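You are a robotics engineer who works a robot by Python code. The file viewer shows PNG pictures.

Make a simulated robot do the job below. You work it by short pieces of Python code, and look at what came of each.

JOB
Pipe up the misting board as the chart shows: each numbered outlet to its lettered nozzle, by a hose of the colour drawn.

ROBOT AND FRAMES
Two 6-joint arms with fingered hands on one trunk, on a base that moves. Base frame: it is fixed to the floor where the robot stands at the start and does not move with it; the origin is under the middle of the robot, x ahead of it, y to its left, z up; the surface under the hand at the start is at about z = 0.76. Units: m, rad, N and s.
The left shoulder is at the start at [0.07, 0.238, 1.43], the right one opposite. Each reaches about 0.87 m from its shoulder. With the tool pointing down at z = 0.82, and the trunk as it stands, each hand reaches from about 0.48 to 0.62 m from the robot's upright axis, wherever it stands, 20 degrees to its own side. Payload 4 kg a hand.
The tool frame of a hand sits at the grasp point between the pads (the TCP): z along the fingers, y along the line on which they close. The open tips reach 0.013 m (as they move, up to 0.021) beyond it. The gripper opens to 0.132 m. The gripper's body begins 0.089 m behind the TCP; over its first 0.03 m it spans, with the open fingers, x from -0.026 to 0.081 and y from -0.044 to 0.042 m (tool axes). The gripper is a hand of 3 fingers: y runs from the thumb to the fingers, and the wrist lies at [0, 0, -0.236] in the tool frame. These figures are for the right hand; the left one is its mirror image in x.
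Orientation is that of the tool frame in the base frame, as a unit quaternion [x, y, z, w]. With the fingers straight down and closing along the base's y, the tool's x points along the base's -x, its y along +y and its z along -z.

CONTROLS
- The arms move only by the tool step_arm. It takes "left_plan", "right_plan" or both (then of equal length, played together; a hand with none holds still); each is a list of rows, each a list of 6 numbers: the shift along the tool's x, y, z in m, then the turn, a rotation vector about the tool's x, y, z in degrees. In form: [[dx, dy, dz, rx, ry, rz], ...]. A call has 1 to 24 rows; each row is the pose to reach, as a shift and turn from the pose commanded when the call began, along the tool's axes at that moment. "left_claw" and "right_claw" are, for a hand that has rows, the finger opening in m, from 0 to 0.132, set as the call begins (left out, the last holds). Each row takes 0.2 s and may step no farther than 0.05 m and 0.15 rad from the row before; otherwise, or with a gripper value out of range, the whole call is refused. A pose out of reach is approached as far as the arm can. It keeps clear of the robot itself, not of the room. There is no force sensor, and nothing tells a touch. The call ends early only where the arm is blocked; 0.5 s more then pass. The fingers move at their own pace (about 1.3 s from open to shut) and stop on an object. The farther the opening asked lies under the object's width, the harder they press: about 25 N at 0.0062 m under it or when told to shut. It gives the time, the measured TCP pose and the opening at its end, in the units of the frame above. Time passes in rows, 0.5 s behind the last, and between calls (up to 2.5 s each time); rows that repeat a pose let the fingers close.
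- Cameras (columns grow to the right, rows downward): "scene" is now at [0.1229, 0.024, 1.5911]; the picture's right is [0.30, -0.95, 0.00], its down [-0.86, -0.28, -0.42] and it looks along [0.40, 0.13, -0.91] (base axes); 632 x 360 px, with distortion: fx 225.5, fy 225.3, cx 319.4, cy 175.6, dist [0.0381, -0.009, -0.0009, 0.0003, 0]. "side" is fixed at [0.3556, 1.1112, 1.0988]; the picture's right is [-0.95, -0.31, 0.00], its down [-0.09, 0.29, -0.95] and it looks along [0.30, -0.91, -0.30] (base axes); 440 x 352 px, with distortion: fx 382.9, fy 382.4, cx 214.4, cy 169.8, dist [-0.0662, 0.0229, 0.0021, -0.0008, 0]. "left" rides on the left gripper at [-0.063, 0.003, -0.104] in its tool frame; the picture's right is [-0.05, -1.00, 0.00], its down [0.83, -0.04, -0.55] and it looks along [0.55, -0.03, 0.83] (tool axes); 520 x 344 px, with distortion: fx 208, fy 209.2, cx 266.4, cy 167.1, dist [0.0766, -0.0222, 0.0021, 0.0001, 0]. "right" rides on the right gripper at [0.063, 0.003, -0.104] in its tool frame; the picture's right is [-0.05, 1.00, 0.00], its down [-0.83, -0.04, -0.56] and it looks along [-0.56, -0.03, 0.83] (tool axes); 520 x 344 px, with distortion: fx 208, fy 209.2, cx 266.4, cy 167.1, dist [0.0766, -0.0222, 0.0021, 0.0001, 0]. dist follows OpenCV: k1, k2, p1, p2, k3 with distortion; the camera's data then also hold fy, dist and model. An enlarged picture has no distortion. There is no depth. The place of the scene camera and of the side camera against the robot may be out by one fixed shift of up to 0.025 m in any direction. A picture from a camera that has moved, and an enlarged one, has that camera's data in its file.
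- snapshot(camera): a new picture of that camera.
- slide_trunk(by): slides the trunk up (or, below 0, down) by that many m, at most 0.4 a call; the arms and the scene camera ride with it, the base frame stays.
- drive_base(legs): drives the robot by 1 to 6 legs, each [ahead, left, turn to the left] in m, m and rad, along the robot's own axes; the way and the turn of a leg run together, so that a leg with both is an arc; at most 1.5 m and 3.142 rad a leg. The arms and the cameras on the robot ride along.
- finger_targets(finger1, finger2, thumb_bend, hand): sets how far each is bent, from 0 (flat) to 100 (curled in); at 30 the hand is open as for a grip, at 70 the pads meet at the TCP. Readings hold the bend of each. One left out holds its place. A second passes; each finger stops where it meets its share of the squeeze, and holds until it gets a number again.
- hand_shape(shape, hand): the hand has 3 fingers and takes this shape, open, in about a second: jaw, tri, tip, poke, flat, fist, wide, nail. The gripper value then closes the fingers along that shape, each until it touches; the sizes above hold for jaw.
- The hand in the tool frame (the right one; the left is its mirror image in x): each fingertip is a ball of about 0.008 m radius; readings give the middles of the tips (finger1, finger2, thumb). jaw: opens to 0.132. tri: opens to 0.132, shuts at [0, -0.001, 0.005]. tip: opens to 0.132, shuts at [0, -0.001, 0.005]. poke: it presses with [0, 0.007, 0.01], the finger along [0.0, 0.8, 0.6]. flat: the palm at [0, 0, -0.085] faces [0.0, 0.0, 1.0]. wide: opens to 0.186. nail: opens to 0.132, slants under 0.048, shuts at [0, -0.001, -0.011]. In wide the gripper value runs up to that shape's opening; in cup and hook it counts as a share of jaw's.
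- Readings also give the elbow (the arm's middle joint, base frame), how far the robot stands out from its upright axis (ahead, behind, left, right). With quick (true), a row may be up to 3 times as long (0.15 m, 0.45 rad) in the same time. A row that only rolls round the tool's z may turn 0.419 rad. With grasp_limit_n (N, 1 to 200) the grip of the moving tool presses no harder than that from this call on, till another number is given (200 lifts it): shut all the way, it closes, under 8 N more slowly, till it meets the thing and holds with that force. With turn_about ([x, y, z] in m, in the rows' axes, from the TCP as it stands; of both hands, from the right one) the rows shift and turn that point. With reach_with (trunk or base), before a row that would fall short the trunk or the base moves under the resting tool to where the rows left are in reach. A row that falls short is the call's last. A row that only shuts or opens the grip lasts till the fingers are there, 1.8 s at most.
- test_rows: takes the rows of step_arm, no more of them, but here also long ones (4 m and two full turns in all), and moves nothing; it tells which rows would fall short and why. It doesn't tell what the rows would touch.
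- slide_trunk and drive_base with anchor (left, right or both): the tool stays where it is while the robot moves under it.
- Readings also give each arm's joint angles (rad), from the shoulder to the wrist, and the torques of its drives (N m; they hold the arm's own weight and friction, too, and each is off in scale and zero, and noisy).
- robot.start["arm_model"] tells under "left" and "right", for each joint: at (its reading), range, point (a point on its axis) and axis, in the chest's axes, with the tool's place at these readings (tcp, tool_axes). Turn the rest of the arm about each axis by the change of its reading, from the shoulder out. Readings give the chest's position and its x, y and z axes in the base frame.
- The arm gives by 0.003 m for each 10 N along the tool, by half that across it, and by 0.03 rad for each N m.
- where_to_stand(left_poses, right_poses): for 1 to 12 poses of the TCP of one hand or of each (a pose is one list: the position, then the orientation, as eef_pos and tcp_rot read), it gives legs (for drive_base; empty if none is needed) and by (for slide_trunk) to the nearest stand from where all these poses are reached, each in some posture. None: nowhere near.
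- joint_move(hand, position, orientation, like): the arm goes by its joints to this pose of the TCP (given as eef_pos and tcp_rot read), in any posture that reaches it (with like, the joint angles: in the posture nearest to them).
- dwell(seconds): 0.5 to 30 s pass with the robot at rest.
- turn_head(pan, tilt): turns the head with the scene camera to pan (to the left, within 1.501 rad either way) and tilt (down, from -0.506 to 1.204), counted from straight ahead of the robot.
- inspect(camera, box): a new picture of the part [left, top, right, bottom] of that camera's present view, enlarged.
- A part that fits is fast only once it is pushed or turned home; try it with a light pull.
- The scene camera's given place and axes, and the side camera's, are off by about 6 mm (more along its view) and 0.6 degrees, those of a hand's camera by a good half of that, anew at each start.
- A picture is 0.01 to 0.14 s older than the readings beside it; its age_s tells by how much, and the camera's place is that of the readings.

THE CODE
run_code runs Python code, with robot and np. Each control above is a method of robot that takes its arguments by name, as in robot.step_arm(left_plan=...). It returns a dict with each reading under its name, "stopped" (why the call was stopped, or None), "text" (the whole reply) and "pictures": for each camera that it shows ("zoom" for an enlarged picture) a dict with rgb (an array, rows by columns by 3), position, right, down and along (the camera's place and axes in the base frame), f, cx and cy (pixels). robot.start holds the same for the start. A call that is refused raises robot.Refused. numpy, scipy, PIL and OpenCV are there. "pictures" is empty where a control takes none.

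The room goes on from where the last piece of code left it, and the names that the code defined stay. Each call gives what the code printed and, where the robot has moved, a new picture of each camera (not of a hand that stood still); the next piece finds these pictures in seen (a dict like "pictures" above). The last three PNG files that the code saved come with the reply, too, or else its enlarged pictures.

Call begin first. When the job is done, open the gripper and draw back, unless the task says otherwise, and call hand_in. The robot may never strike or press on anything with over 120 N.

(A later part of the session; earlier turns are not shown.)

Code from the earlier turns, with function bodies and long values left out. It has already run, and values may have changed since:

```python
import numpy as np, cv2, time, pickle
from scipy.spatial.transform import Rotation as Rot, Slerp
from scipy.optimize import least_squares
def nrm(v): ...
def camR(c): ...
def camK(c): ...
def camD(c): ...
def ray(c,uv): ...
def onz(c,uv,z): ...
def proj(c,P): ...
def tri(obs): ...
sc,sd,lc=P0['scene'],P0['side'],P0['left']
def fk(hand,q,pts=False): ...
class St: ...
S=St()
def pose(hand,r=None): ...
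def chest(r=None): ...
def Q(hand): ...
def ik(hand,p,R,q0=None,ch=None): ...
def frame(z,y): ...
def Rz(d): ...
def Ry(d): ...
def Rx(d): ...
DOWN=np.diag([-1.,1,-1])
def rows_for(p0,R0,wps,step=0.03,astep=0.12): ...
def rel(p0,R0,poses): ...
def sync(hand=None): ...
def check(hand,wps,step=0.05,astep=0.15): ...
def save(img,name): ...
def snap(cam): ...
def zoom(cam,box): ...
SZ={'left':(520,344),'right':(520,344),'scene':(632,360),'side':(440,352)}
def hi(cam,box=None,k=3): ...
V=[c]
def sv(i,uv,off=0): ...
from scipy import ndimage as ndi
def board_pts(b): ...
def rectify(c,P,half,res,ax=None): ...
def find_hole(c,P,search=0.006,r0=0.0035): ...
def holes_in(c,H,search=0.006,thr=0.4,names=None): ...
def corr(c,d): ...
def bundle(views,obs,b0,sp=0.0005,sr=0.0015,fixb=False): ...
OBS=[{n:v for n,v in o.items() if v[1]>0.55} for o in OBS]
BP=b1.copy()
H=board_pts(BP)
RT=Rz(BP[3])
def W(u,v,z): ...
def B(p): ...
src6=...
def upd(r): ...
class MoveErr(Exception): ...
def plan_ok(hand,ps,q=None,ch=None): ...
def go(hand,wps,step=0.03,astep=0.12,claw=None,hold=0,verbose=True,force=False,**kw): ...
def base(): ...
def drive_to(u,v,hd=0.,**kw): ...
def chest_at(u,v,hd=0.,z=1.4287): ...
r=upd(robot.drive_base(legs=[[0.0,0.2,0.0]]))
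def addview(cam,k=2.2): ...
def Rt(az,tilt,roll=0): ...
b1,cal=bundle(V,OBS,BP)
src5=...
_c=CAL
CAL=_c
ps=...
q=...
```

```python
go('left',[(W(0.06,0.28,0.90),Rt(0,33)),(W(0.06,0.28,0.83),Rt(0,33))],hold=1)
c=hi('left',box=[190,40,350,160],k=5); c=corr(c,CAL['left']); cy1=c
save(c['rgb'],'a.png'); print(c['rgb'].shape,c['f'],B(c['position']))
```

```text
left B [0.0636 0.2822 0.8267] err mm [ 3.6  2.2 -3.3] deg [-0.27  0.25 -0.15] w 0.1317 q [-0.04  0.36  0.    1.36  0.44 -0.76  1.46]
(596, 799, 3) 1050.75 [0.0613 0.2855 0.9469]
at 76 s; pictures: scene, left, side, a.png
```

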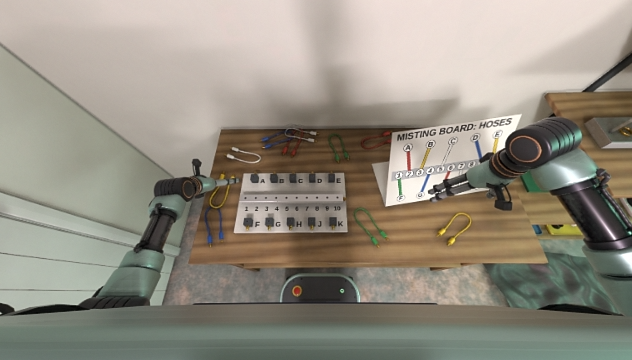

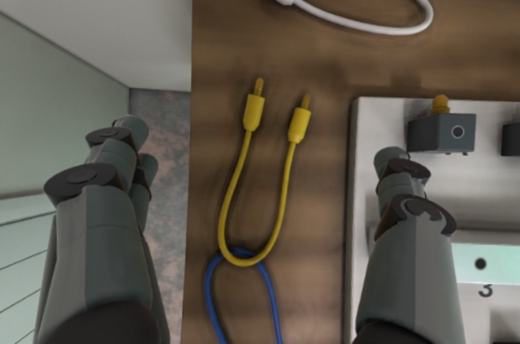

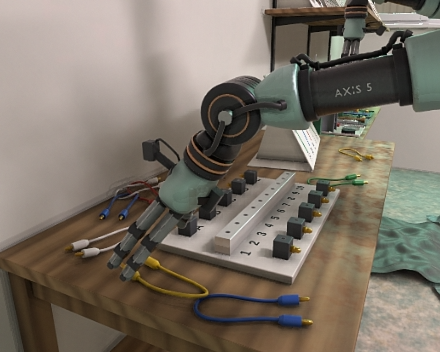

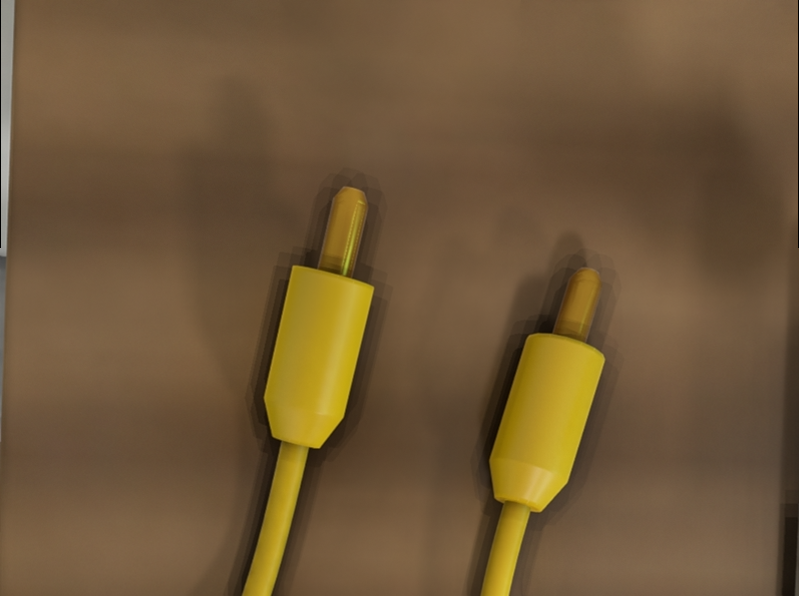

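```python
src7=r'''
PL=dict(pin=0.017,rp=0.003,rb=0.007,lb=0.023,lt=0.029,rt=0.004)
def plug_contour(c,p,a,PL=PL,n=14):
    """p: middle of the front face, a: unit vector toward the pin tip. 3D contour points, outward 3D normals, part ids"""
    o=np.array(c['position']); d=o-p; t=d@a; e1=d-t*a; D=np.linalg.norm(e1); e1/=D; e2=np.cross(a,e1)
    P=[];N=[];K=[]
    def side(s0,s1,r0,r1,m,k):
        sl=(r1-r0)/(s1-s0)
        for s in np.linspace(s0,s1,m+2)[1:-1]:
            r=r0+sl*(s-s0); cs=(r+sl*(t-s))/D
            if abs(cs)>=1: continue
            for sg in(1,-1):
                w=cs*e1+sg*np.sqrt(1-cs*cs)*e2; P.append(p+a*s+r*w); N.append(nrm(w-sl*a)); K.append(k)
    def rim(s,r,sgn,k,lo=0.,m=9):
        face=(t-s)*sgn>0
        for ph in np.linspace(-1.25,1.25,m):
            w=(-1 if face else 1)*np.cos(ph)*e1+np.sin(ph)*e2
            if abs(r*np.sin(ph))<lo: continue
            X=p+a*s+r*w; nn=nrm(np.cross(np.cross(a,w),o-X)); 
            if nn@(a*sgn+w*0.3)<0: nn=-nn
            P.append(X);N.append(nn);K.append(k)
    side(-PL['lb'],0,PL['rb'],PL['rb'],n,0)
    side(-PL['lt'],-PL['lb'],PL['rt'],PL['rb'],3,1)
    side(0,PL['pin']-0.002,PL['rp'],PL['rp'],8,2)
    rim(0,PL['rb'],1,3,0.0035 if t>0 else 0.,13)
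    rim(PL['pin'],0.0018,1,4,0,3)
    P,N,K=np.array(P),np.array(N),np.array(K)
    # hide what lies behind the body or the taper
    keep=np.ones(len(P),bool); ss=np.linspace(0.0008,0.04,40)
    v=(o-P)/np.linalg.norm(o-P,axis=1)[:,None]; X=P[:,None]+N[:,None]*0.0002+v[:,None]*ss[None,:,None]-p
    s=X@a; rr=np.linalg.norm(X-s[...,None]*a,axis=-1)
    rad=np.where((s<0)&(s>-PL['lt']),np.interp(-s,[0,PL['lb'],PL['lt']],[PL['rb'],PL['rb'],PL['rt']]),0)
    keep=~(rr<rad-0.0001).any(1)
    return P[keep],N[keep],K[keep]
def pp(c,P):
    if 'dist' in c: return np.atleast_2d(proj(c,P))
    q=(np.atleast_2d(P)-c['position'])@camR(c); return np.stack([c['f']*q[:,0]/q[:,2]+c['cx'],c['f']*q[:,1]/q[:,2]+c['cy']],1)
def feat(c):
    if '_F' not in c:
        I=ndi.gaussian_filter(c['rgb'].astype(np.float32),(0.8,0.8,0)); L=np.log(I+12); m=L.mean(2,keepdims=True)
        c['_F']=np.concatenate([(L-m)*2.0,m*0.8],2).astype(np.float32)
    return c['_F']
def occluded(c,P,occ):
    out=np.zeros(len(P),bool); o=np.array(c['position'])
    for X,r in occ or []:
        v=P-o; L=np.linalg.norm(v,axis=1); v=v/L[:,None]; t=np.clip((X-o)@v.T,0,L)
        out|=np.linalg.norm(o+v*t[:,None]-X,axis=1)<r
    return out
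def finger_occ(hand,r=None):
    r=r or S.r; p,R=pose(hand,r); occ=[]
    for i,t in enumerate(r[hand+'_fingertips']):
        d=np.array([0,0.85 if i<2 else -0.8,-0.55])
        for s in np.arange(0,0.05,0.004): occ.append((p+R@(np.array(t)+d*s),0.0088 if s<0.015 else 0.012))
    return occ
def find_edges(c,P,N,rng,sig):
    uv=pp(c,P); n2=pp(c,P+N*0.0005)-uv; sc=np.linalg.norm(n2,axis=1)/0.0005; n2/=np.linalg.norm(n2,axis=1)[:,None]
    t2=np.stack([-n2[:,1],n2[:,0]],1); mpp=np.median(sc); Rr=max(3.,rng*mpp); ts=np.arange(-Rr-1,Rr+1.01,0.25)
    F=feat(c); pr=0
    for k in(-1,0,1):
        X=uv[:,None]+n2[:,None]*ts[None,:,None]+t2[:,None]*k
        pr=pr+cv2.remap(F,X[...,0].astype(np.float32),X[...,1].astype(np.float32),cv2.INTER_LINEAR)/3
    g=np.linalg.norm(pr[:,8:]-pr[:,:-8],axis=2); tt=ts[4:-4]
    gw=g*np.exp(-(tt/(sig*Rr))**2/2); j=gw.argmax(1)
    for _ in range(6):
        jl,jr=np.maximum(j-1,0),np.minimum(j+1,len(tt)-1); i=np.arange(len(j))
        j=np.where(g[i,jr]>g[i,j],jr,np.where(g[i,jl]>g[i,j],jl,j))
    st=g[np.arange(len(j)),j]; h,w=F.shape[:2]
    ok=(st>0.07)&(j>0)&(j<len(tt)-1)&(uv[:,0]>3)&(uv[:,0]<w-3)&(uv[:,1]>3)&(uv[:,1]<h-3)
    return uv+n2*tt[j][:,None],n2,np.where(ok,np.minimum(st/0.3,1),0)
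def fit_plug(cams,p,a,occ=None,zfix=None,rngs=(0.003,0.002,0.0012,0.0008,0.0006),extra=None,quiet=False):
    p=np.array(p,float); a=nrm(a)
    for rng in rngs:
        D=[]
        for c in cams:
            P,N,K=plug_contour(c,p,a); k=~occluded(c,P,c.get('occ',occ)); P,N,K=P[k],N[k],K[k]
            if len(P)<3: continue
            E,n2,w=find_edges(c,P,N,rng,0.7); D.append((c,P-p,E,n2,w,K))
        b1=nrm(np.cross(a,[0.3,0.5,0.8])); b2=np.cross(a,b1)
        def f(x):
            Rm=Rot.from_rotvec(b1*x[3]+b2*x[4]).as_matrix(); res=[]
            for c,Pl,E,n2,w,K in D: res.append(((pp(c,p+x[:3]+Pl@Rm.T)-E)*n2).sum(1)*w/max(0.4,rng*400))
            res.append(np.r_[x[:3]/0.004,x[3:]/0.2])
            if zfix is not None: res.append([(p[2]+x[2]-zfix)/0.0002,(Rm@a)[2]/0.02])
            if extra: res.append(extra(p+x[:3],Rm@a))
            return np.concatenate(res)
        s=least_squares(f,np.zeros(5),x_scale=[1e-3]*3+[0.05]*2,loss='cauchy')
        p=p+s.x[:3]; a=Rot.from_rotvec(b1*s.x[3]+b2*s.x[4]).apply(a)
    inl=[(int(((np.abs(((pp(c,p+Pl)-E)*n2).sum(1))<1.2)&(w>0)).sum()),len(w)) for c,Pl,E,n2,w,K in D]
    S.fitD=D; S.inl=inl
    if not quiet: print('plug B',B(p),'axis',np.round(a@RT,3),'inl',inl)
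    return p,a
def draw_plug(c,p,a,size=400,half=0.03,marks=(),occ=None):
    m=p-a*0.006; u=pp(c,m)[0]; r=half*c['f']/((m-c['position'])@c['along']); s=size/(2*r)
    M=np.array([[s,0,size/2-s*u[0]],[0,s,size/2-s*u[1]]]); im=cv2.warpAffine(c['rgb'],M,(size,size),flags=cv2.INTER_CUBIC)
    P,N,K=plug_contour(c,p,a); oc=occluded(c,P,c.get('occ',occ))
    for q,o in zip(pp(c,P),oc):
        q=(q-u)*s+size/2; cv2.circle(im,(int(q[0]*8),int(q[1]*8)),9,(90,90,255) if o else (255,0,255),-1,cv2.LINE_AA,3)
    for X in marks:
        q=(pp(c,X)[0]-u)*s+size/2; cv2.drawMarker(im,(int(round(q[0])),int(round(q[1]))),(0,255,255),cv2.MARKER_CROSS,9,1)
    return im
def init_flat(c,tip,rear,z):
    t=onz(c,tip,z); r=onz(c,rear,z); a=nrm(t-r); m=(t+r)/2
    return m+a*(PL['lt']-PL['pin'])/2,a
'''
open('lib7.py','w').write(src7); exec(src7)
BP,cal=bundle(V,OBS,BP); CAL['left']=cal['left']; H=board_pts(BP); O=np.array([BP[0],BP[1],0]); RT=Rz(BP[3])
cs=[cy1,corr(V[0],CAL['left']),corr(V[5],CAL['left'])]
ims=[]; YP=[]
for tip,rear in [((351,187),(295,443)),((588,267),(518,505))]:
    p,a=init_flat(cy1,tip,rear,0.767)
    p,a=fit_plug(cs[:1],p,a); p,a=fit_plug(cs,p,a); YP.append((p,a))
    ims.append(np.hstack([draw_plug(c,p,a) for c in cs]))
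save(np.vstack(ims),'a.png')
```

```text
rms 0.3978389147264223 board [ 0.5003  0.3915  0.8061 -8.166   0.038   0.076   0.088   0.    ] sd [0.0004 0.0004 0.0008 0.0981 0.     0.     0.     0.    ]
left [ 0.2585 -0.3021  0.3715] [0.1155 0.4372 0.0229] sd [0.4256 0.3778 0.8013]
  view 0 [ 0.1812 -0.1036  0.7348] [-0.0373  0.0002  0.0511]
  view 1 [0.3258 0.0012 0.0381] [ 0.0236 -0.0268  0.0191]
  view 2 [ 0.7433 -0.4338  0.2662] [-0.0019 -0.044   0.0251]
  view 3 [-0.1774  0.189  -0.5379] [-0.0122  0.0318 -0.0413]
  view 4 [ 0.1206 -0.0138 -0.701 ] [0.0177 0.0439 0.0059]
  view 5 [-0.4282  0.1154 -1.0287] [ 0.0218 -0.02   -0.0066]
  view 6 [-0.2755  0.2488  0.159 ] [ 0.0119  0.0688 -0.0582]
  view 7 [-0.2723 -0.0741  0.6185] [-0.0232 -0.033   0.    ]
plug B [0.1146 0.2889 0.773 ] axis [ 0.975 -0.163 -0.152] inl [(44, 64)]
plug B [0.117  0.2887 0.7699] axis [ 0.984 -0.173  0.049] inl [(36, 66), (31, 66), (39, 66)]
plug B [0.1086 0.247  0.7603] axis [ 0.934 -0.273 -0.232] inl [(53, 62)]
plug B [0.1077 0.2476 0.7632] axis [ 0.93  -0.278 -0.24 ] inl [(42, 62), (26, 66), (38, 64)]
at 76 s; pictures: a.png
```

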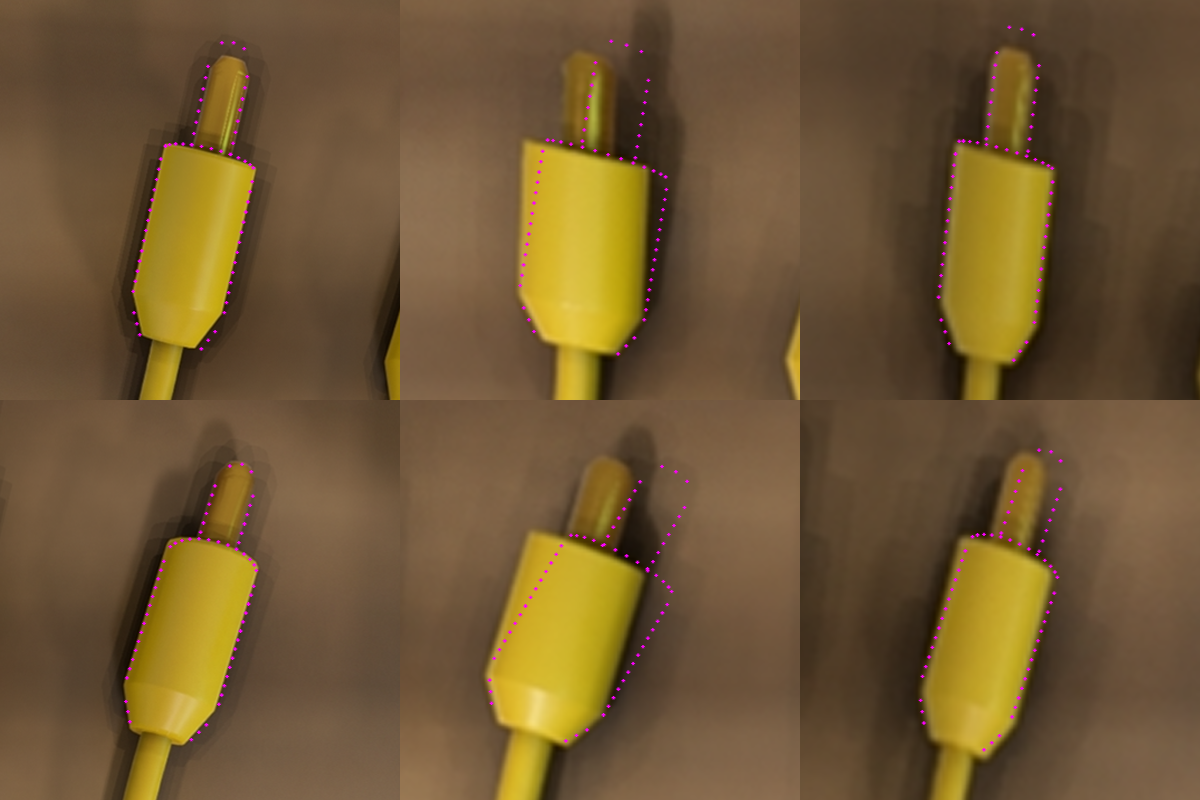

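```python
PL['pin']=0.015
ims=[]
for tip,rear in [((351,187),(295,443)),((588,267),(518,505))]:
    obs=[]
    p0,a0=init_flat(cy1,tip,rear,0.767)
    for c in cs:
        p,a=fit_plug([c],p0,a0,zfix=0.767); obs.append((c,pp(c,p-a*0.011)[0]))
        if c is cy1: pk,ak=p,a
    print(tri(obs))
    ax=np.array([ak,np.cross([0,0,1],ak),[0,0,1]]).T
    im,g=rectify(cy1,pk-ak*0.007,0.027,0.00005,ax); im=im[340:740].copy()
    for s in range(-32,20,2):
        x=int((s*0.001+0.007+0.027)/0.00005); cv2.line(im,(x,0),(x,20 if s%10 else 45),(255,255,255),1)
    for t in range(-8,9,1):
        y=int(200+t*20); cv2.line(im,(0,y),(15 if t%7 else 1080,y),(255,255,255),1)
    ims.append(im)
save(np.vstack(ims),'a.png')
```

```text
plug B [0.1178 0.2889 0.7672] axis [ 0.98  -0.194  0.048] inl [(48, 64)]
plug B [0.1168 0.2893 0.767 ] axis [ 0.971 -0.238  0.013] inl [(36, 66)]
plug B [0.1173 0.2886 0.767 ] axis [ 0.992 -0.122 -0.017] inl [(53, 66)]
(array([0.6466, 0.664 , 0.7681]), [0.0007, 0.0006, 0.0008])
plug B [0.1089 0.2471 0.7618] axis [ 0.96  -0.263 -0.096] inl [(52, 64)]
plug B [0.1089 0.2488 0.767 ] axis [ 0.967 -0.254 -0.   ] inl [(54, 66)]
plug B [0.1085 0.2477 0.767 ] axis [ 0.978 -0.21  -0.008] inl [(54, 66)]
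(array([0.6325, 0.6256, 0.768 ]), [0.0005, 0.0004, 0.0007])
at 76 s; pictures: a.png
```

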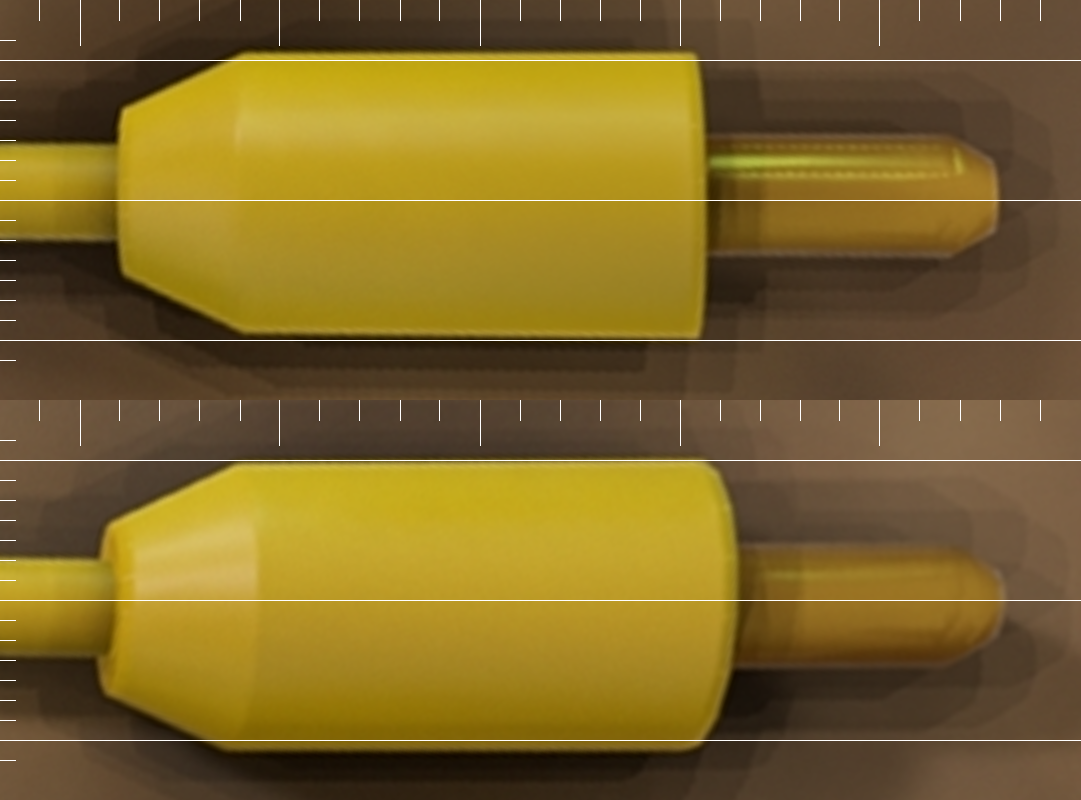

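```python
def Rdown(az): return Rt(az,0)
go('left',[(W(0.04,0.25,0.90),Rt(0,20)),(W(0.02,0.20,0.90),Rdown(-75))],claw=0.022,hold=2)
def around(c,P,r):
    u=proj(c,P); return [u[0]-r,u[1]-r,u[0]+r,u[1]+r]
p,R=pose('left')
c1=hi('side',box=around(sd,p+[0,0,0.06],70),k=4); 
def grid_on(c,p,R,ax,rng1,rng2,st=0.01):
    im=c['rgb'].copy()
    for i in np.arange(*rng1,st):
        for j in np.arange(*rng2,st):
            q=pp(c,p+R[:,ax[0]]*i+R[:,ax[1]]*j)[0]; big=abs(round(i/st))%5==0 and abs(round(j/st))%5==0
            cv2.circle(im,(int(q[0]),int(q[1])),2 if big else 1,(255,0,0) if big else (255,255,0),-1)
    for t in S.r['left_fingertips']:
        q=pp(c,p+R@np.array(t))[0]; cv2.drawMarker(im,(int(q[0]),int(q[1])),(0,255,255),cv2.MARKER_CROSS,9,1)
    return im
i1=grid_on(c1,p,R,(1,2),(-0.07,0.071),(-0.15,0.021))
go('left',(W(0.02,0.20,0.90),Rdown(15)),hold=2)
p,R=pose('left')
c2=hi('side',box=around(sd,p+[0,0,0.06],70),k=4); 
i2=grid_on(c2,p,R,(0,2),(-0.1,0.071),(-0.15,0.021))
h=min(i1.shape[0],i2.shape[0]); save(cv2.resize(np.hstack([i1[:h],i2[:h]]),None,fx=1.3,fy=1.3,interpolation=cv2.INTER_CUBIC),'a.png')
```

```text
left B [0.0241 0.2005 0.8988] err mm [ 4.1  0.5 -1.2] deg [-0.07  0.32 -0.02] w 0.0216 q [ 0.18  0.18  0.    1.52  0.18 -1.7   0.26]
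left B [0.0228 0.2027 0.8998] err mm [ 2.8  2.7 -0.2] deg [0.07 0.25 0.05] w 0.0217 q [ 0.18  0.18  0.    1.52  0.18 -1.7   1.83]
at 83 s; pictures: scene, left, side, a.png
```

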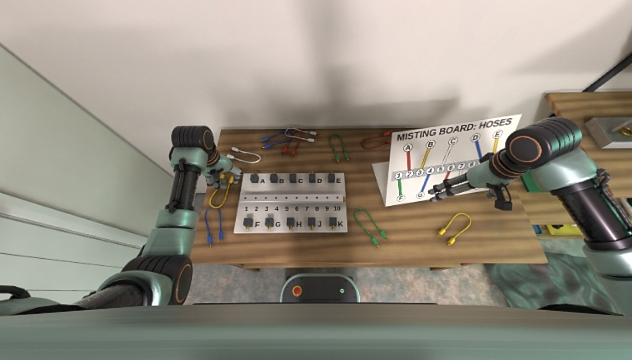

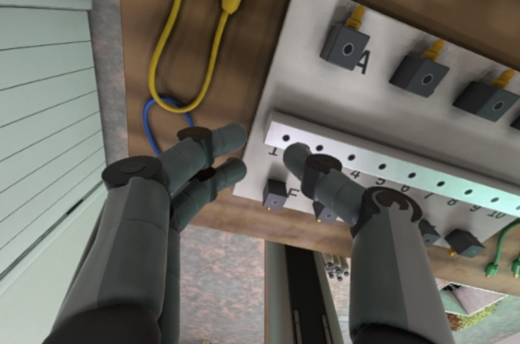

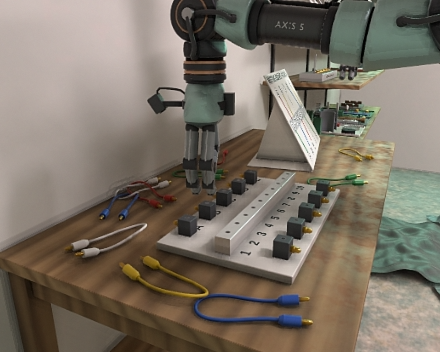

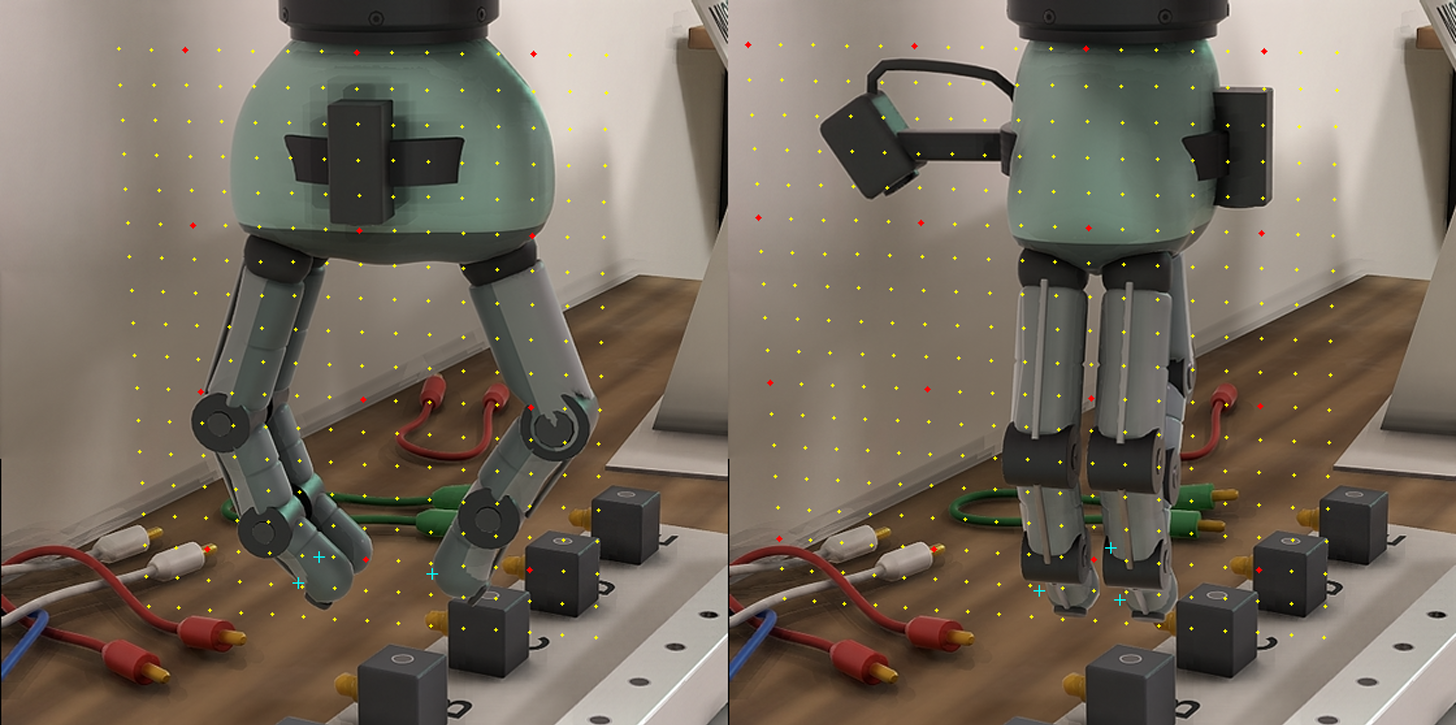

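```python
src8=r'''
PL.update(pin=0.015,rt=0.0041)
def hole_cal(c,d0=None,sp=0.012,sr=0.012,searches=(0.006,0.003),names=None,thr=0.5,quiet=False):
    d=np.zeros(6) if d0 is None else np.array(d0,float); dp=d.copy()
    for se in searches:
        o=holes_in(corr(c,d),H,se,thr=thr,names=names); ns=list(o)
        if not ns: 
            if not quiet: print('no holes')
            return d
        def f(x):
            e=((pp(corr(c,x),np.array([H[n] for n in ns]))-np.array([o[n][0] for n in ns]))/0.4).ravel()
            e=np.sign(e)*np.sqrt(4*np.log1p(e*e/4))
            return np.r_[e,(x-dp)[:3]/sp,(x-dp)[3:]/sr]
        s=least_squares(f,d,x_scale=1e-3); d=s.x
    if not quiet: print('holes',ns,'rms',round(float(np.sqrt(np.mean(s.fun[:-6]**2))*0.4),2),'d',np.round(d[:3]*1000,1),np.round(np.degrees(d[3:]),2))
    return d
def find_edges(c,P,N,K,rng,F0,sig=0.8):
    uv=pp(c,P); n2=pp(c,P+N*0.0005)-uv; sc=np.linalg.norm(n2,axis=1)/0.0005; n2/=np.linalg.norm(n2,axis=1)[:,None]
    t2=np.stack([-n2[:,1],n2[:,0]],1); mpp=np.median(sc); Rr=max(2.5,rng*mpp); ts=np.arange(-Rr-3,Rr+3.01,0.25)
    F=feat(c); pr=0
    for k in(-1,0,1):
        X=uv[:,None]+n2[:,None]*ts[None,:,None]+t2[:,None]*k
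        pr=pr+cv2.remap(F,X[...,0].astype(np.float32),X[...,1].astype(np.float32),cv2.INTER_LINEAR)/3
    g=np.linalg.norm(pr[:,16:-8]-pr[:,8:-16],axis=2); tt=ts[12:-12]
    body=np.isin(K,[0,1,3]); ref=np.where(body[:,None],F0[0],F0[1])
    wl=np.array([1,1,1,0.35 if np.linalg.norm(F0[0][:3])>0.4 else 0.9])
    dd=np.linalg.norm((pr-ref[:,None])*wl,axis=2); din,dout=dd[:,:-24],dd[:,24:]
    s0=0.35+0.25*np.linalg.norm(ref[:,:3],axis=1)[:,None]
    gs=g*np.clip(0.5+(dout-din)/0.3,0.03,1)/(1+(din/s0)**2)
    j=(gs*np.exp(-(tt/(sig*Rr))**2/2)).argmax(1); i=np.arange(len(j)); st=gs[i,j]
    for _ in range(5):
        jl,jr=np.maximum(j-1,0),np.minimum(j+1,len(tt)-1)
        j=np.where(g[i,jr]>g[i,j],jr,np.where(g[i,jl]>g[i,j],jl,j))
    h,w=F.shape[:2]
    ok=(st>0.04)&(j>0)&(j<len(tt)-1)&(uv[:,0]>3)&(uv[:,0]<w-3)&(uv[:,1]>3)&(uv[:,1]<h-3)
    return uv+n2*tt[j][:,None],n2,np.where(ok,np.minimum(st/0.2,1),0),mpp
def ref_cols(c,p,a,occ):
    F=feat(c); h,w=F.shape[:2]; e2=nrm(np.cross(a,c['position']-p)); out=[]
    for ss,tt in [(np.linspace(-0.024,-0.003,10),(-.004,-.002,0,.002,.004)),(np.linspace(0.007,0.013,5),(-.001,0,.001))]:
        P=np.array([p+a*s+e2*t for s in ss for t in tt]); k=~occluded(c,P,occ)
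        if k.sum()>=3: P=P[k]
        q=np.round(pp(c,P)).astype(int); out.append(np.median(F[np.clip(q[:,1],0,h-1),np.clip(q[:,0],0,w-1)],0))
    return out
def fit_plug(cams,p,a,occ=None,zfix=None,rngs=(0.003,0.003,0.002,0.002,0.0012,0.0012,0.0008,0.0006,0.0006),extra=None,quiet=False):
    p=np.array(p,float); a=nrm(a)
    for rng in rngs:
        D=[]
        for c in cams:
            oc=c.get('occ',occ)
            P,N,K=plug_contour(c,p,a); k=~occluded(c,P,oc); P,N,K=P[k],N[k],K[k]
            if len(P)<3: continue
            E,n2,w,mpp=find_edges(c,P,N,K,rng,ref_cols(c,p,a,oc)); D.append((c,P-p,E,n2,w,K,mpp))
        b1=nrm(np.cross(a,[0.3,0.5,0.8])); b2=np.cross(a,b1)
        def f(x):
            Rm=Rot.from_rotvec(b1*x[3]+b2*x[4]).as_matrix(); res=[]
            for c,Pl,E,n2,w,K,mpp in D:
                e=((pp(c,p+x[:3]+Pl@Rm.T)-E)*n2).sum(1)/max(0.6,rng*mpp*0.3)
                res.append(np.sign(e)*np.sqrt(np.log1p(e*e))*w)
            res.append(np.r_[x[:3]/0.004,x[3:]/0.15])
            if zfix is not None: res.append([(p[2]+x[2]-zfix)/0.0002,(Rm@a)[2]/0.02])
            if extra: res.append(extra(p+x[:3],Rm@a))
            return np.concatenate(res)
        s=least_squares(f,np.zeros(5),x_scale=[1e-3]*3+[0.05]*2)
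        p=p+s.x[:3]; a=Rot.from_rotvec(b1*s.x[3]+b2*s.x[4]).apply(a)
    inl=[(int(((np.abs(((pp(c,p+Pl)-E)*n2).sum(1))<1.2)&(w>0)).sum()),len(w)) for c,Pl,E,n2,w,K,mpp in D]
    S.fitD=D; S.inl=inl
    if not quiet: print('plug B',B(p),'axis',np.round(a@RT,3),'inl',inl)
    return p,a
def servo(hand,p,R,tol=0.0007,n=4,verbose=True,**kw):
    for i in range(n):
        pm,Rm=pose(hand)
        if np.linalg.norm(pm-p)<tol and Rot.from_matrix(Rm.T@R).magnitude()<0.006: break
        sync(hand); go(hand,(p,R),hold=1,verbose=False,**kw)
    pm,Rm=pose(hand)
    if verbose: print('servo',hand,B(pm),'err',np.round((pm-p)@RT*1000,1),round(np.degrees(Rot.from_matrix(Rm.T@R).magnitude()),2),'its',i)
def look(cam,P,half=0.04,k=None):
    """one enlarged picture round the world point P"""
    c0=cam_now(cam); u=proj(c0,P); Wd,Ht=SZ[cam]
    if k is None: k=float(np.clip(Ht/2/(half*c0['f']/((P-c0['position'])@c0['along'])),1.0,6))
    w,h=Wd/k,Ht/k; x=np.clip(u[0]-w/2,0,Wd-w); y=np.clip(u[1]-h/2,0,Ht-h)
    c=zoom(cam,[x,y,x+w,y+h]); c['cam']=cam
    return corr(c,CAL[cam])
def cam_now(cam):
    if cam=='side': return corr(sd,CAL['side'])
    if cam=='scene': return corr(snap('scene'),CAL['scene'])
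    c0=robot.start['pictures'][cam]; p0,R0=pose(cam,robot.start); p,R=pose(cam); M=R@R0.T
    c=dict(c0); c['position']=p+M@(c0['position']-p0)
    for k in('right','down','along'): c[k]=M@c0[k]
    return corr(c,CAL[cam])
'''
open('lib8.py','w').write(src8); exec(src8)
go('left',(W(0.05,0.30,0.98),Rt(0,10)))
cs_=hi('side',box=[160,165,340,260],k=5)
d=hole_cal(cs_,searches=(0.016,0.006,0.003),thr=0.45); CAL['side']=d
cc=hi('scene',box=[236,170,348,236],k=5.5)
d=hole_cal(cc,searches=(0.016,0.006,0.003),thr=0.45); CAL['scene']=d
def mark(c,Ps,col=(0,255,255)):
    im=c['rgb'].copy()
    for q in pp(c,np.array(Ps)): cv2.drawMarker(im,(int(round(q[0])),int(round(q[1]))),col,cv2.MARKER_CROSS,7,1)
    return im
save(mark(corr(cs_,CAL['side']),list(H.values())),'a.png'); save(mark(corr(cc,CAL['scene']),list(H.values())),'b.png')
```

```text
left B [0.0528 0.3024 0.9786] err mm [ 2.8  2.4 -1.4] deg [-0.2   0.1  -0.14] w 0.0217 q [ 0.17  0.54  0.    1.65  0.54 -1.63  1.61]
holes ['1', '2', '3', '4', '5', '6', '7', '8', '9', '10', 'A', 'B', 'F', 'G', 'H', 'J', 'K'] rms 0.06 d [-5.7  4.3 12.4] [ 0.06 -0.32  0.03]
holes ['1', '2', '3', '4', '5', '6', '7', '8', '9', '10', 'A', 'B', 'C', 'D', 'E', 'F', 'G', 'H', 'J', 'K'] rms 0.03 d [ 5.1 -5.8  7.3] [ 0.23 -0.12  0.16]
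at 84 s; pictures: scene, left, side, a.png, b.png
```

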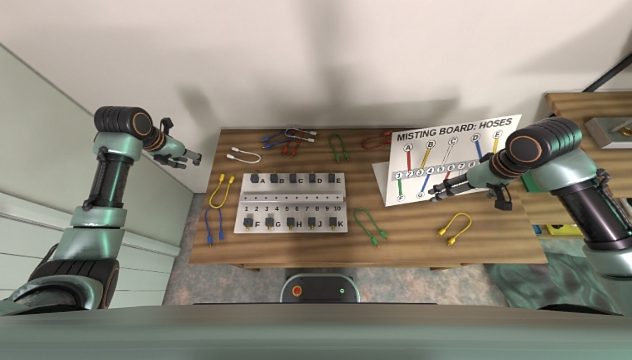

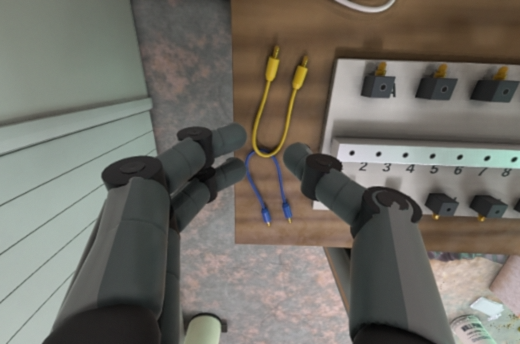

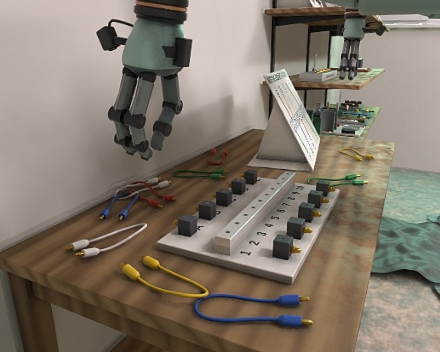

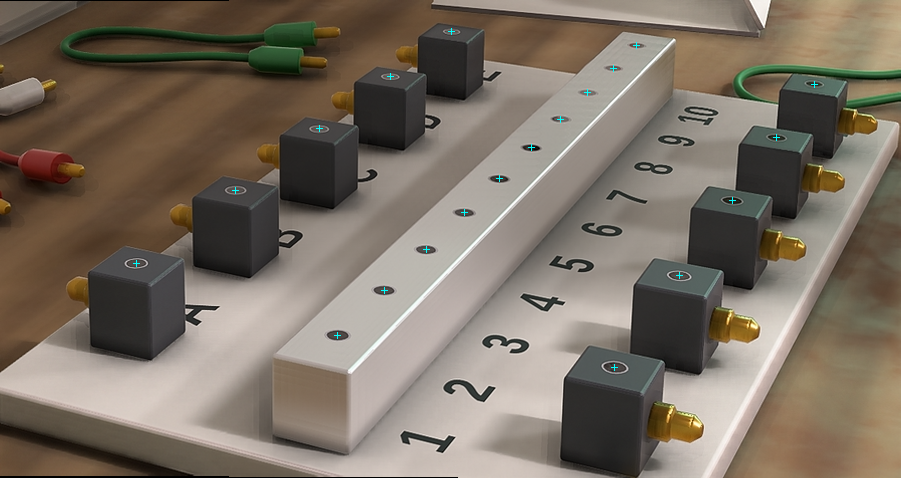

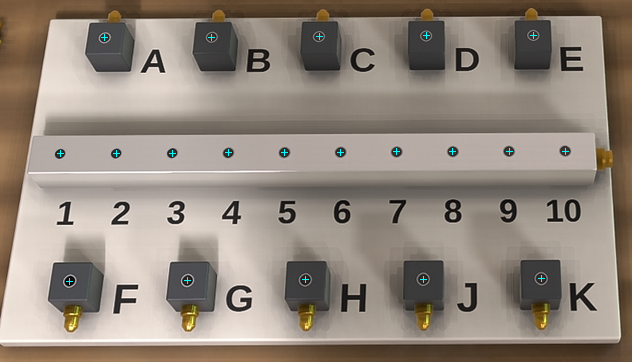

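```python
ims=[]; YP=[]
for tip,rear in [((351,187),(295,443)),((588,267),(518,505))]:
    p,a=init_flat(cy1,tip,rear,0.767)
    cs=[look('side',p),look('scene',p),look('left',p)]
    p,a=fit_plug(cs[:2],p,a); p,a=fit_plug(cs,p,a); YP.append((p,a))
    ims.append(np.hstack([draw_plug(c,p,a) for c in cs+[cy1]]))
save(np.vstack(ims),'a.png')
def grasp_R(a,theta,n):
    """a: pin direction; n: direction (across a) from which the hand comes; theta: angle between tool z and a"""
    a=nrm(a); n=nrm(n-a*(np.asarray(n)@a)); t=np.radians(theta)
    z=np.cos(t)*a-np.sin(t)*n; x=np.sin(t)*a+np.cos(t)*n
    return np.array([x,np.cross(z,x),z]).T
def table_grasp(p,a,theta=68,rho=12,s=-0.0125,zt=0.760,clear=0.0007):
    a=nrm([a[0],a[1],0]); R=grasp_R(a,theta,np.array([0,0,1.]))
    sg=np.sign((Rot.from_rotvec(a*0.1).apply(R[:,1]))[2]); R=Rot.from_rotvec(a*sg*np.radians(rho)).as_matrix()@R
    f=np.array([[-0.012,0.0145,0.0055],[0.012,0.0145,0.0055],[0,-0.0147,0.0035]])
    n=np.cross(R[:,1],a); n*=np.sign(n[2])
    c0=p+a*s-R@np.array([0,0,0.0055]); low=min((c0+R@t)[2] for t in f)
    d=(zt+0.008+clear-low)/n[2]
    return c0+n*d,R,d
pg,Rg,d=table_grasp(*YP[0]); print(B(pg),Rg.T@YP[0][1],d,[B(pg+Rg@np.array(t)) for t in S.r['left_fingertips']])
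print(ik('left',pg,Rg,[0,0.3,0,1.5,0.3,-1.2,-1.5]))
```

```text
plug B [0.1178 0.2888 0.7704] axis [ 0.957 -0.191  0.216] inl [(40, 62), (51, 66)]
plug B [0.1181 0.2888 0.7705] axis [ 0.958 -0.186  0.217] inl [(39, 62), (52, 66), (32, 61)]
plug B [0.1081 0.2482 0.766 ] axis [ 0.963 -0.267 -0.026] inl [(41, 60), (50, 64)]
plug B [0.1091 0.2481 0.7658] axis [ 0.968 -0.249 -0.029] inl [(37, 60), (53, 64), (33, 66)]
[0.104  0.2925 0.7751] [0.9845 0.045  0.1693] -0.0004469365231986141 [array([0.0914, 0.2738, 0.7693]), array([0.1136, 0.2718, 0.7789]), array([0.1094, 0.3112, 0.768 ])]
(array([ 0.6072,  0.355 ,  0.    ,  0.2564,  0.9173, -0.7993, -2.5177]), 7.222833767164812e-10, 0.22147357504266152)
at 84 s; pictures: a.png
```

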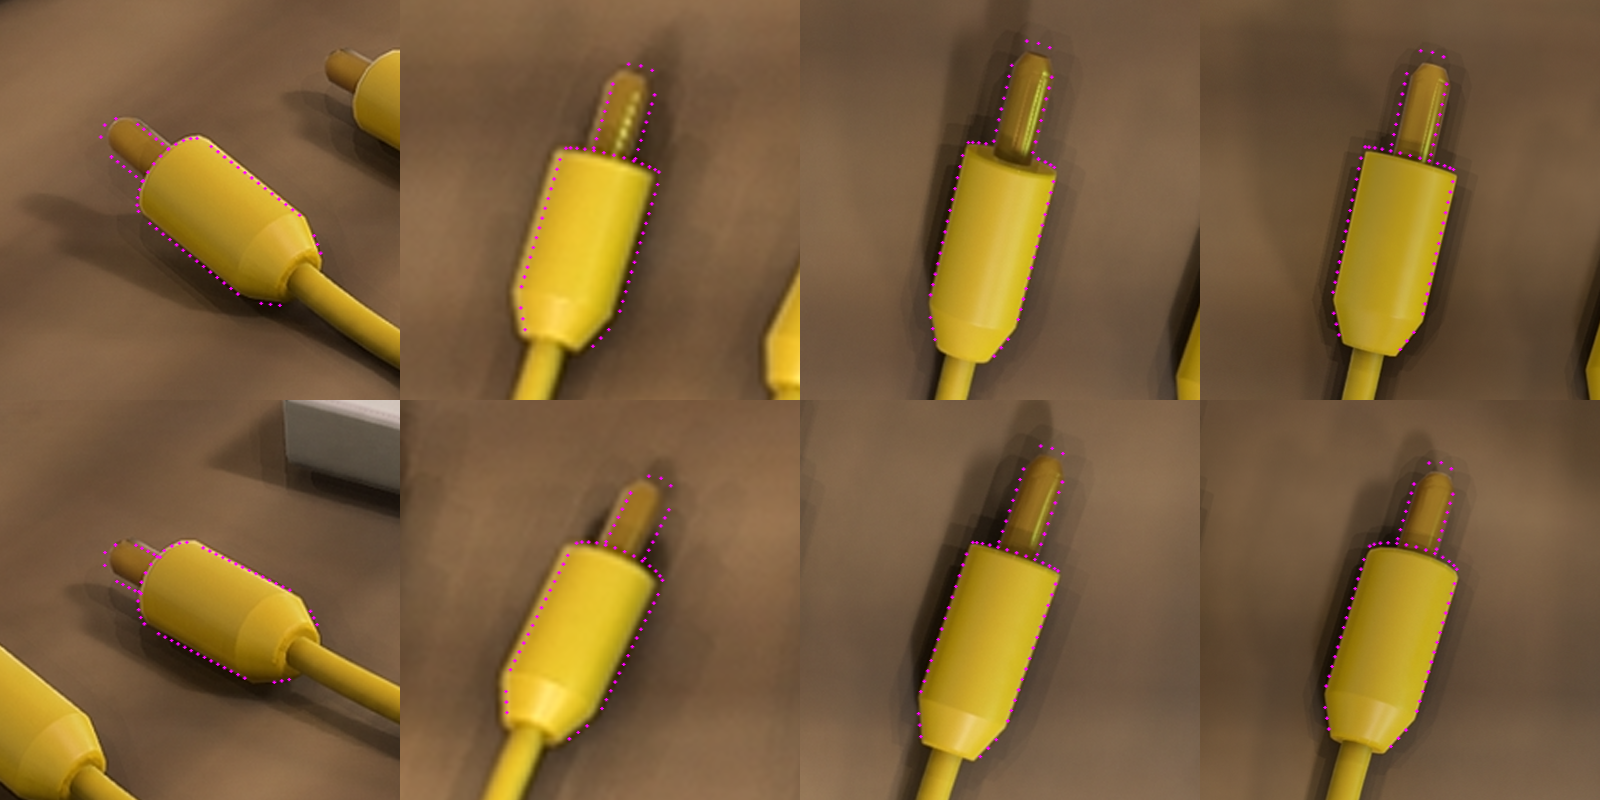

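```python
PL['pin']=0.014
def trunk_to(z,**kw):
    r=upd(robot.slide_trunk(by=float(z-chest()[0][2]),**kw)); sync()
    if r['stopped']: print('TRUNK STOPPED',r['stopped'])
    print('chest z',chest()[0][2])
trunk_to(1.35)
p1,a1=YP[0]
pf=p1-a1*0.0125; ah=nrm([a1[0],a1[1],0]); pf=pf+ah*0.0125
pg,Rg,d=table_grasp(pf,ah,theta=65,rho=12,zt=0.760); print(B(pg),d)
Rmid=Rt(-90,15)
wps=[(W(0.08,0.28,0.88),Rt(0,10,90)),(pg+[0,0,0.08],Rg),(pg+[0,0,0.03],Rg)]
print(plan_ok('left',rows_for(*S.cmd['left'],wps)))
go('left',wps,claw=0.024,hold=1); servo('left',pg+[0,0,0.03],Rg)
cl=look('left',p1,0.035); cs_=look('side',p1,0.05)
p,a=fit_plug([cl,cs_],p1,a1,occ=finger_occ('left'))
save(np.hstack([draw_plug(c,p,a,size=600,half=0.045,occ=finger_occ('left')) for c in (cl,cs_)]),'a.png')
```

```text
chest z 1.3492
[0.1041 0.2932 0.7755] 0.002897035089028733
(2.2814916059050944e-08, 0.38024811124487634, np.float64(0.14482767228908933), array([ 0.2275,  0.4875,  0.    ,  1.1734,  0.8533, -1.1226, -2.0055]))
left B [0.104  0.2924 0.8062] err mm [-0.1 -0.8  0.7] deg [ 0.07 -0.09 -0.04] w 0.0237 q [ 0.21  0.49  0.    1.2   0.85 -1.12 -1.99]
servo left [0.1026 0.2918 0.8053] err [-1.5 -1.4 -0.2] 0.09 its 3
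plug B [0.1173 0.2896 0.7711] axis [ 0.961 -0.218  0.168] inl [(39, 60), (31, 51)]
at 95 s; pictures: scene, right, left, side, a.png
```

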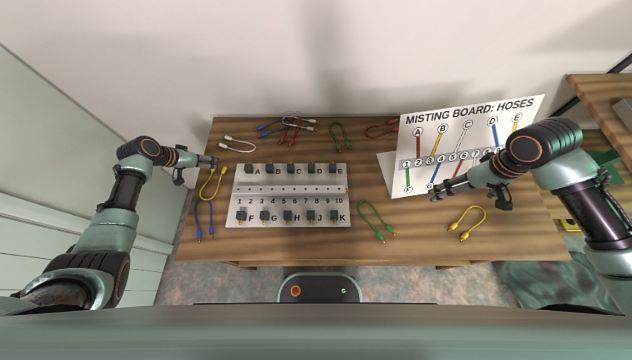

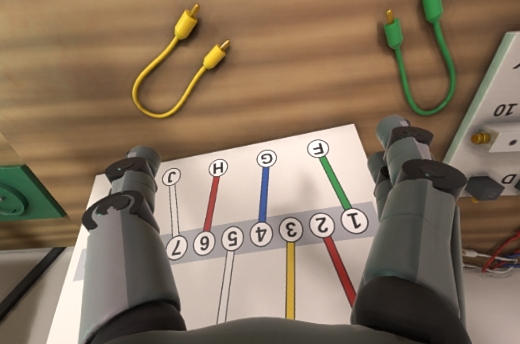

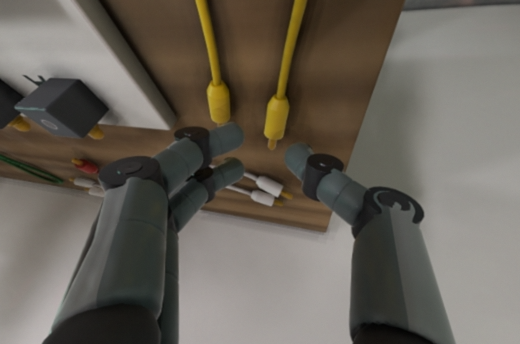

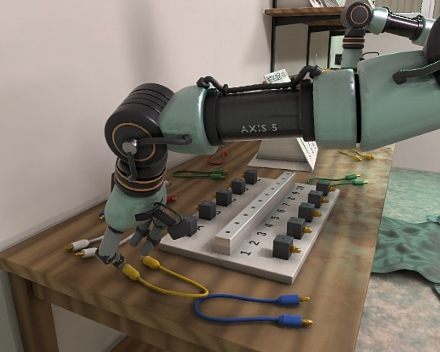

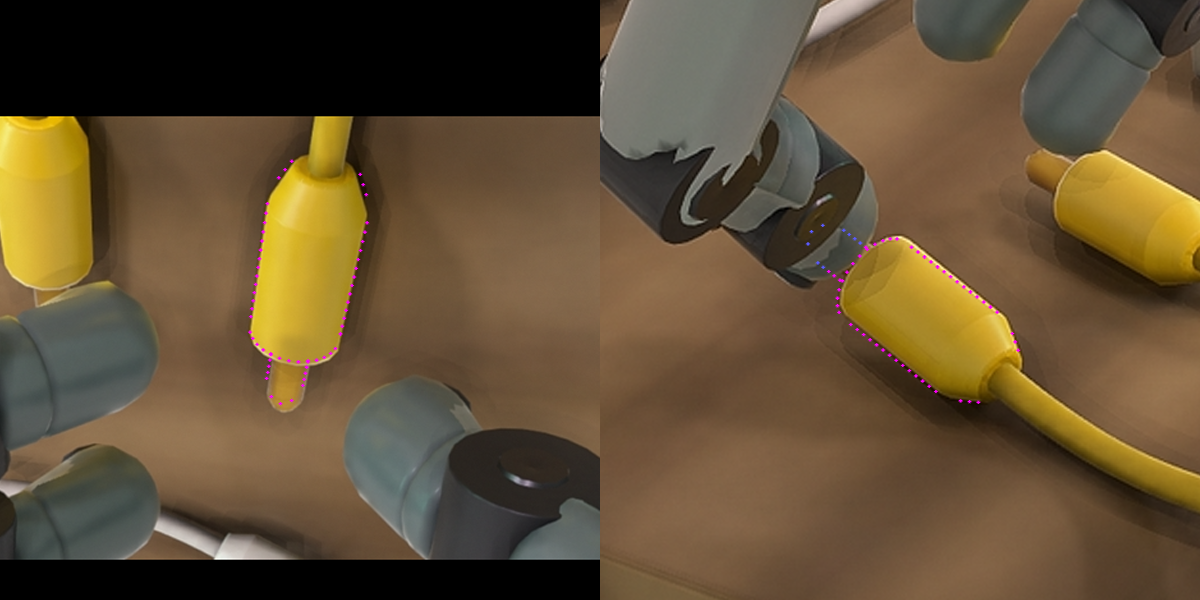

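```python
def nudge(hand,dp,R=None,**kw):
    p0,R0=S.cmd[hand]; return go(hand,(p0+np.asarray(dp,float),R0 if R is None else R),**kw)
def grip(hand,w,f=None,rows=4):
    kw={'grasp_limit_n':f} if f else {}
    r=upd(robot.step_arm(**{hand+'_plan':[[0]*6]*rows,hand+'_claw':float(w)},**kw))
    print('grip',r[hand+'_width'],r[hand+'_bend'],np.round(np.array(r[hand+'_fingertips'])*1000,1).tolist()); return r
def show(items,name='a.png',size=500,half=0.04):
    ims=[]
    for c,P in items:
        u=pp(c,P)[0]; r=half*c['f']/((P-c['position'])@c['along']); s=size/(2*r)
        ims.append(cv2.warpAffine(c['rgb'],np.array([[s,0,size/2-s*u[0]],[0,s,size/2-s*u[1]]]),(size,size),flags=cv2.INTER_CUBIC))
    save(np.hstack(ims),name)
go('left',(pg+np.array([0,0.0005,0]),Rg),step=0.008,hold=1)
P=pose('left')[0]; i1=[(look('left',P),P),(look('side',P),P)]
grip('left',0,f=12,rows=6)
i2=[(look('left',P),P),(look('side',P),P)]
show(i1+i2,size=400,half=0.033)
```

```text
left B [0.1042 0.2945 0.7782] err mm [0.1 0.9 2.7] deg [ 0.49 -0.31  0.19] w 0.0243 q [ 0.24  0.46  0.    1.08  0.85 -1.06 -2.07]
grip 0.009 [68.0, 69.0, 68.0] [[-11.5, 12.0, 4.9], [12.5, 9.1, 4.2], [0.0, -10.7, 2.7]]
at 99 s; pictures: scene, left, side, a.png
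```

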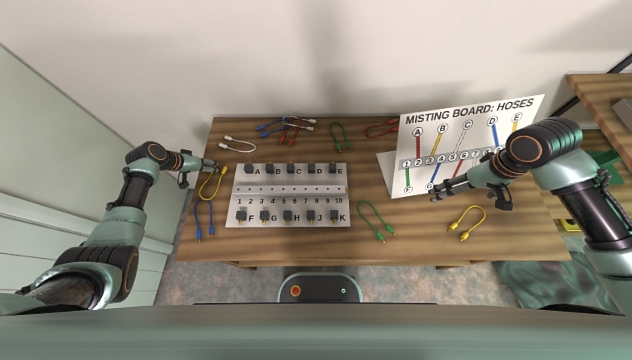

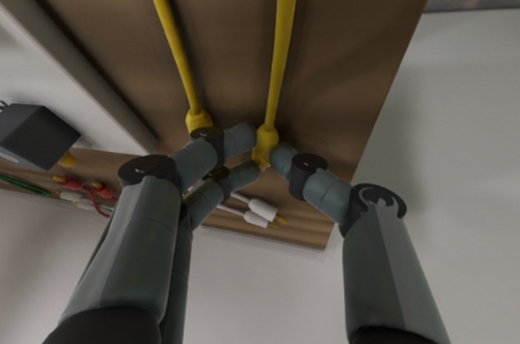

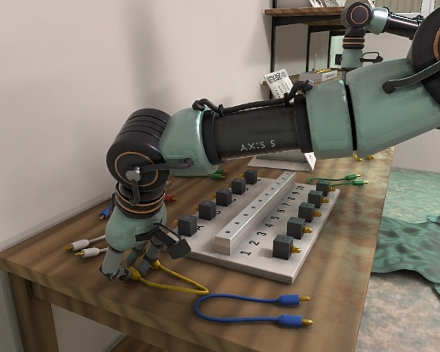

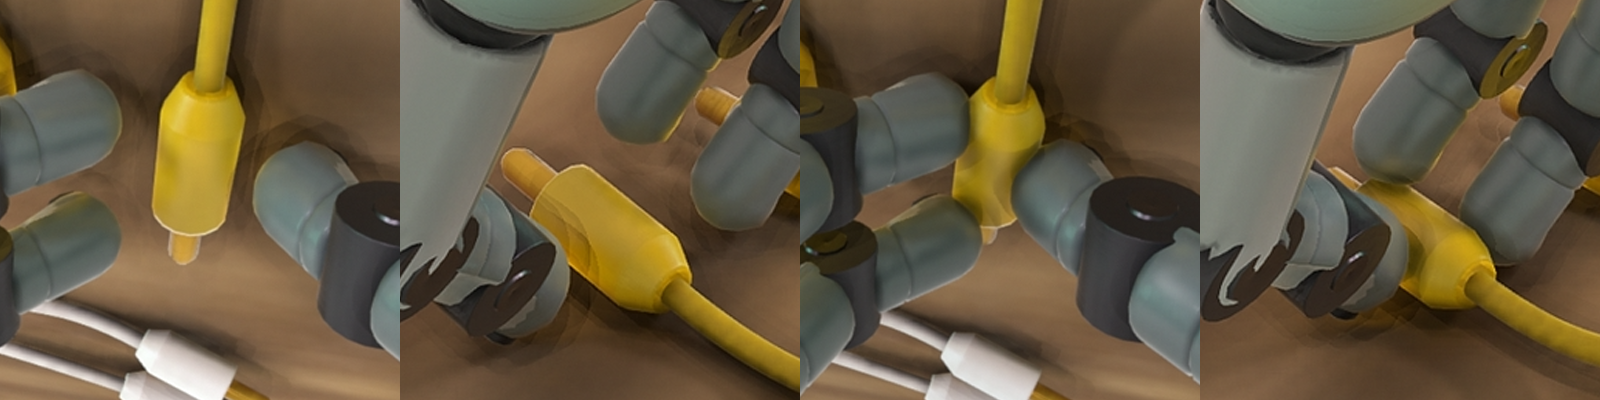

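```python
print(B(pose('left')[0]),[B(pose('left')[0]+pose('left')[1]@np.array(t)) for t in S.r['left_fingertips']])
nudge('left',[0,0,0.012],step=0.004,hold=2)
print(S.r['left_width'],S.r['left_fingertips'])
P=pose('left')[0]; i2=[(look('left',P),P),(look('side',P),P)]
show(i2,size=600,half=0.033)
```

```text
[0.1045 0.2936 0.7764] [array([0.0937, 0.2817, 0.7698]), array([0.1157, 0.2827, 0.7797]), array([0.1075, 0.3031, 0.7718])]
left B [0.1046 0.2942 0.788 ] err mm [0.5 0.5 0.5] deg [-0.08  0.29  0.13] w 0.0089 q [ 0.23  0.47  0.    1.12  0.85 -1.09 -2.04]
0.0089 [[-0.0115, 0.012, 0.0049], [0.0125, 0.0091, 0.0042], [0.0, -0.0107, 0.0027]]
at 100 s; pictures: scene, left, side, a.png
```

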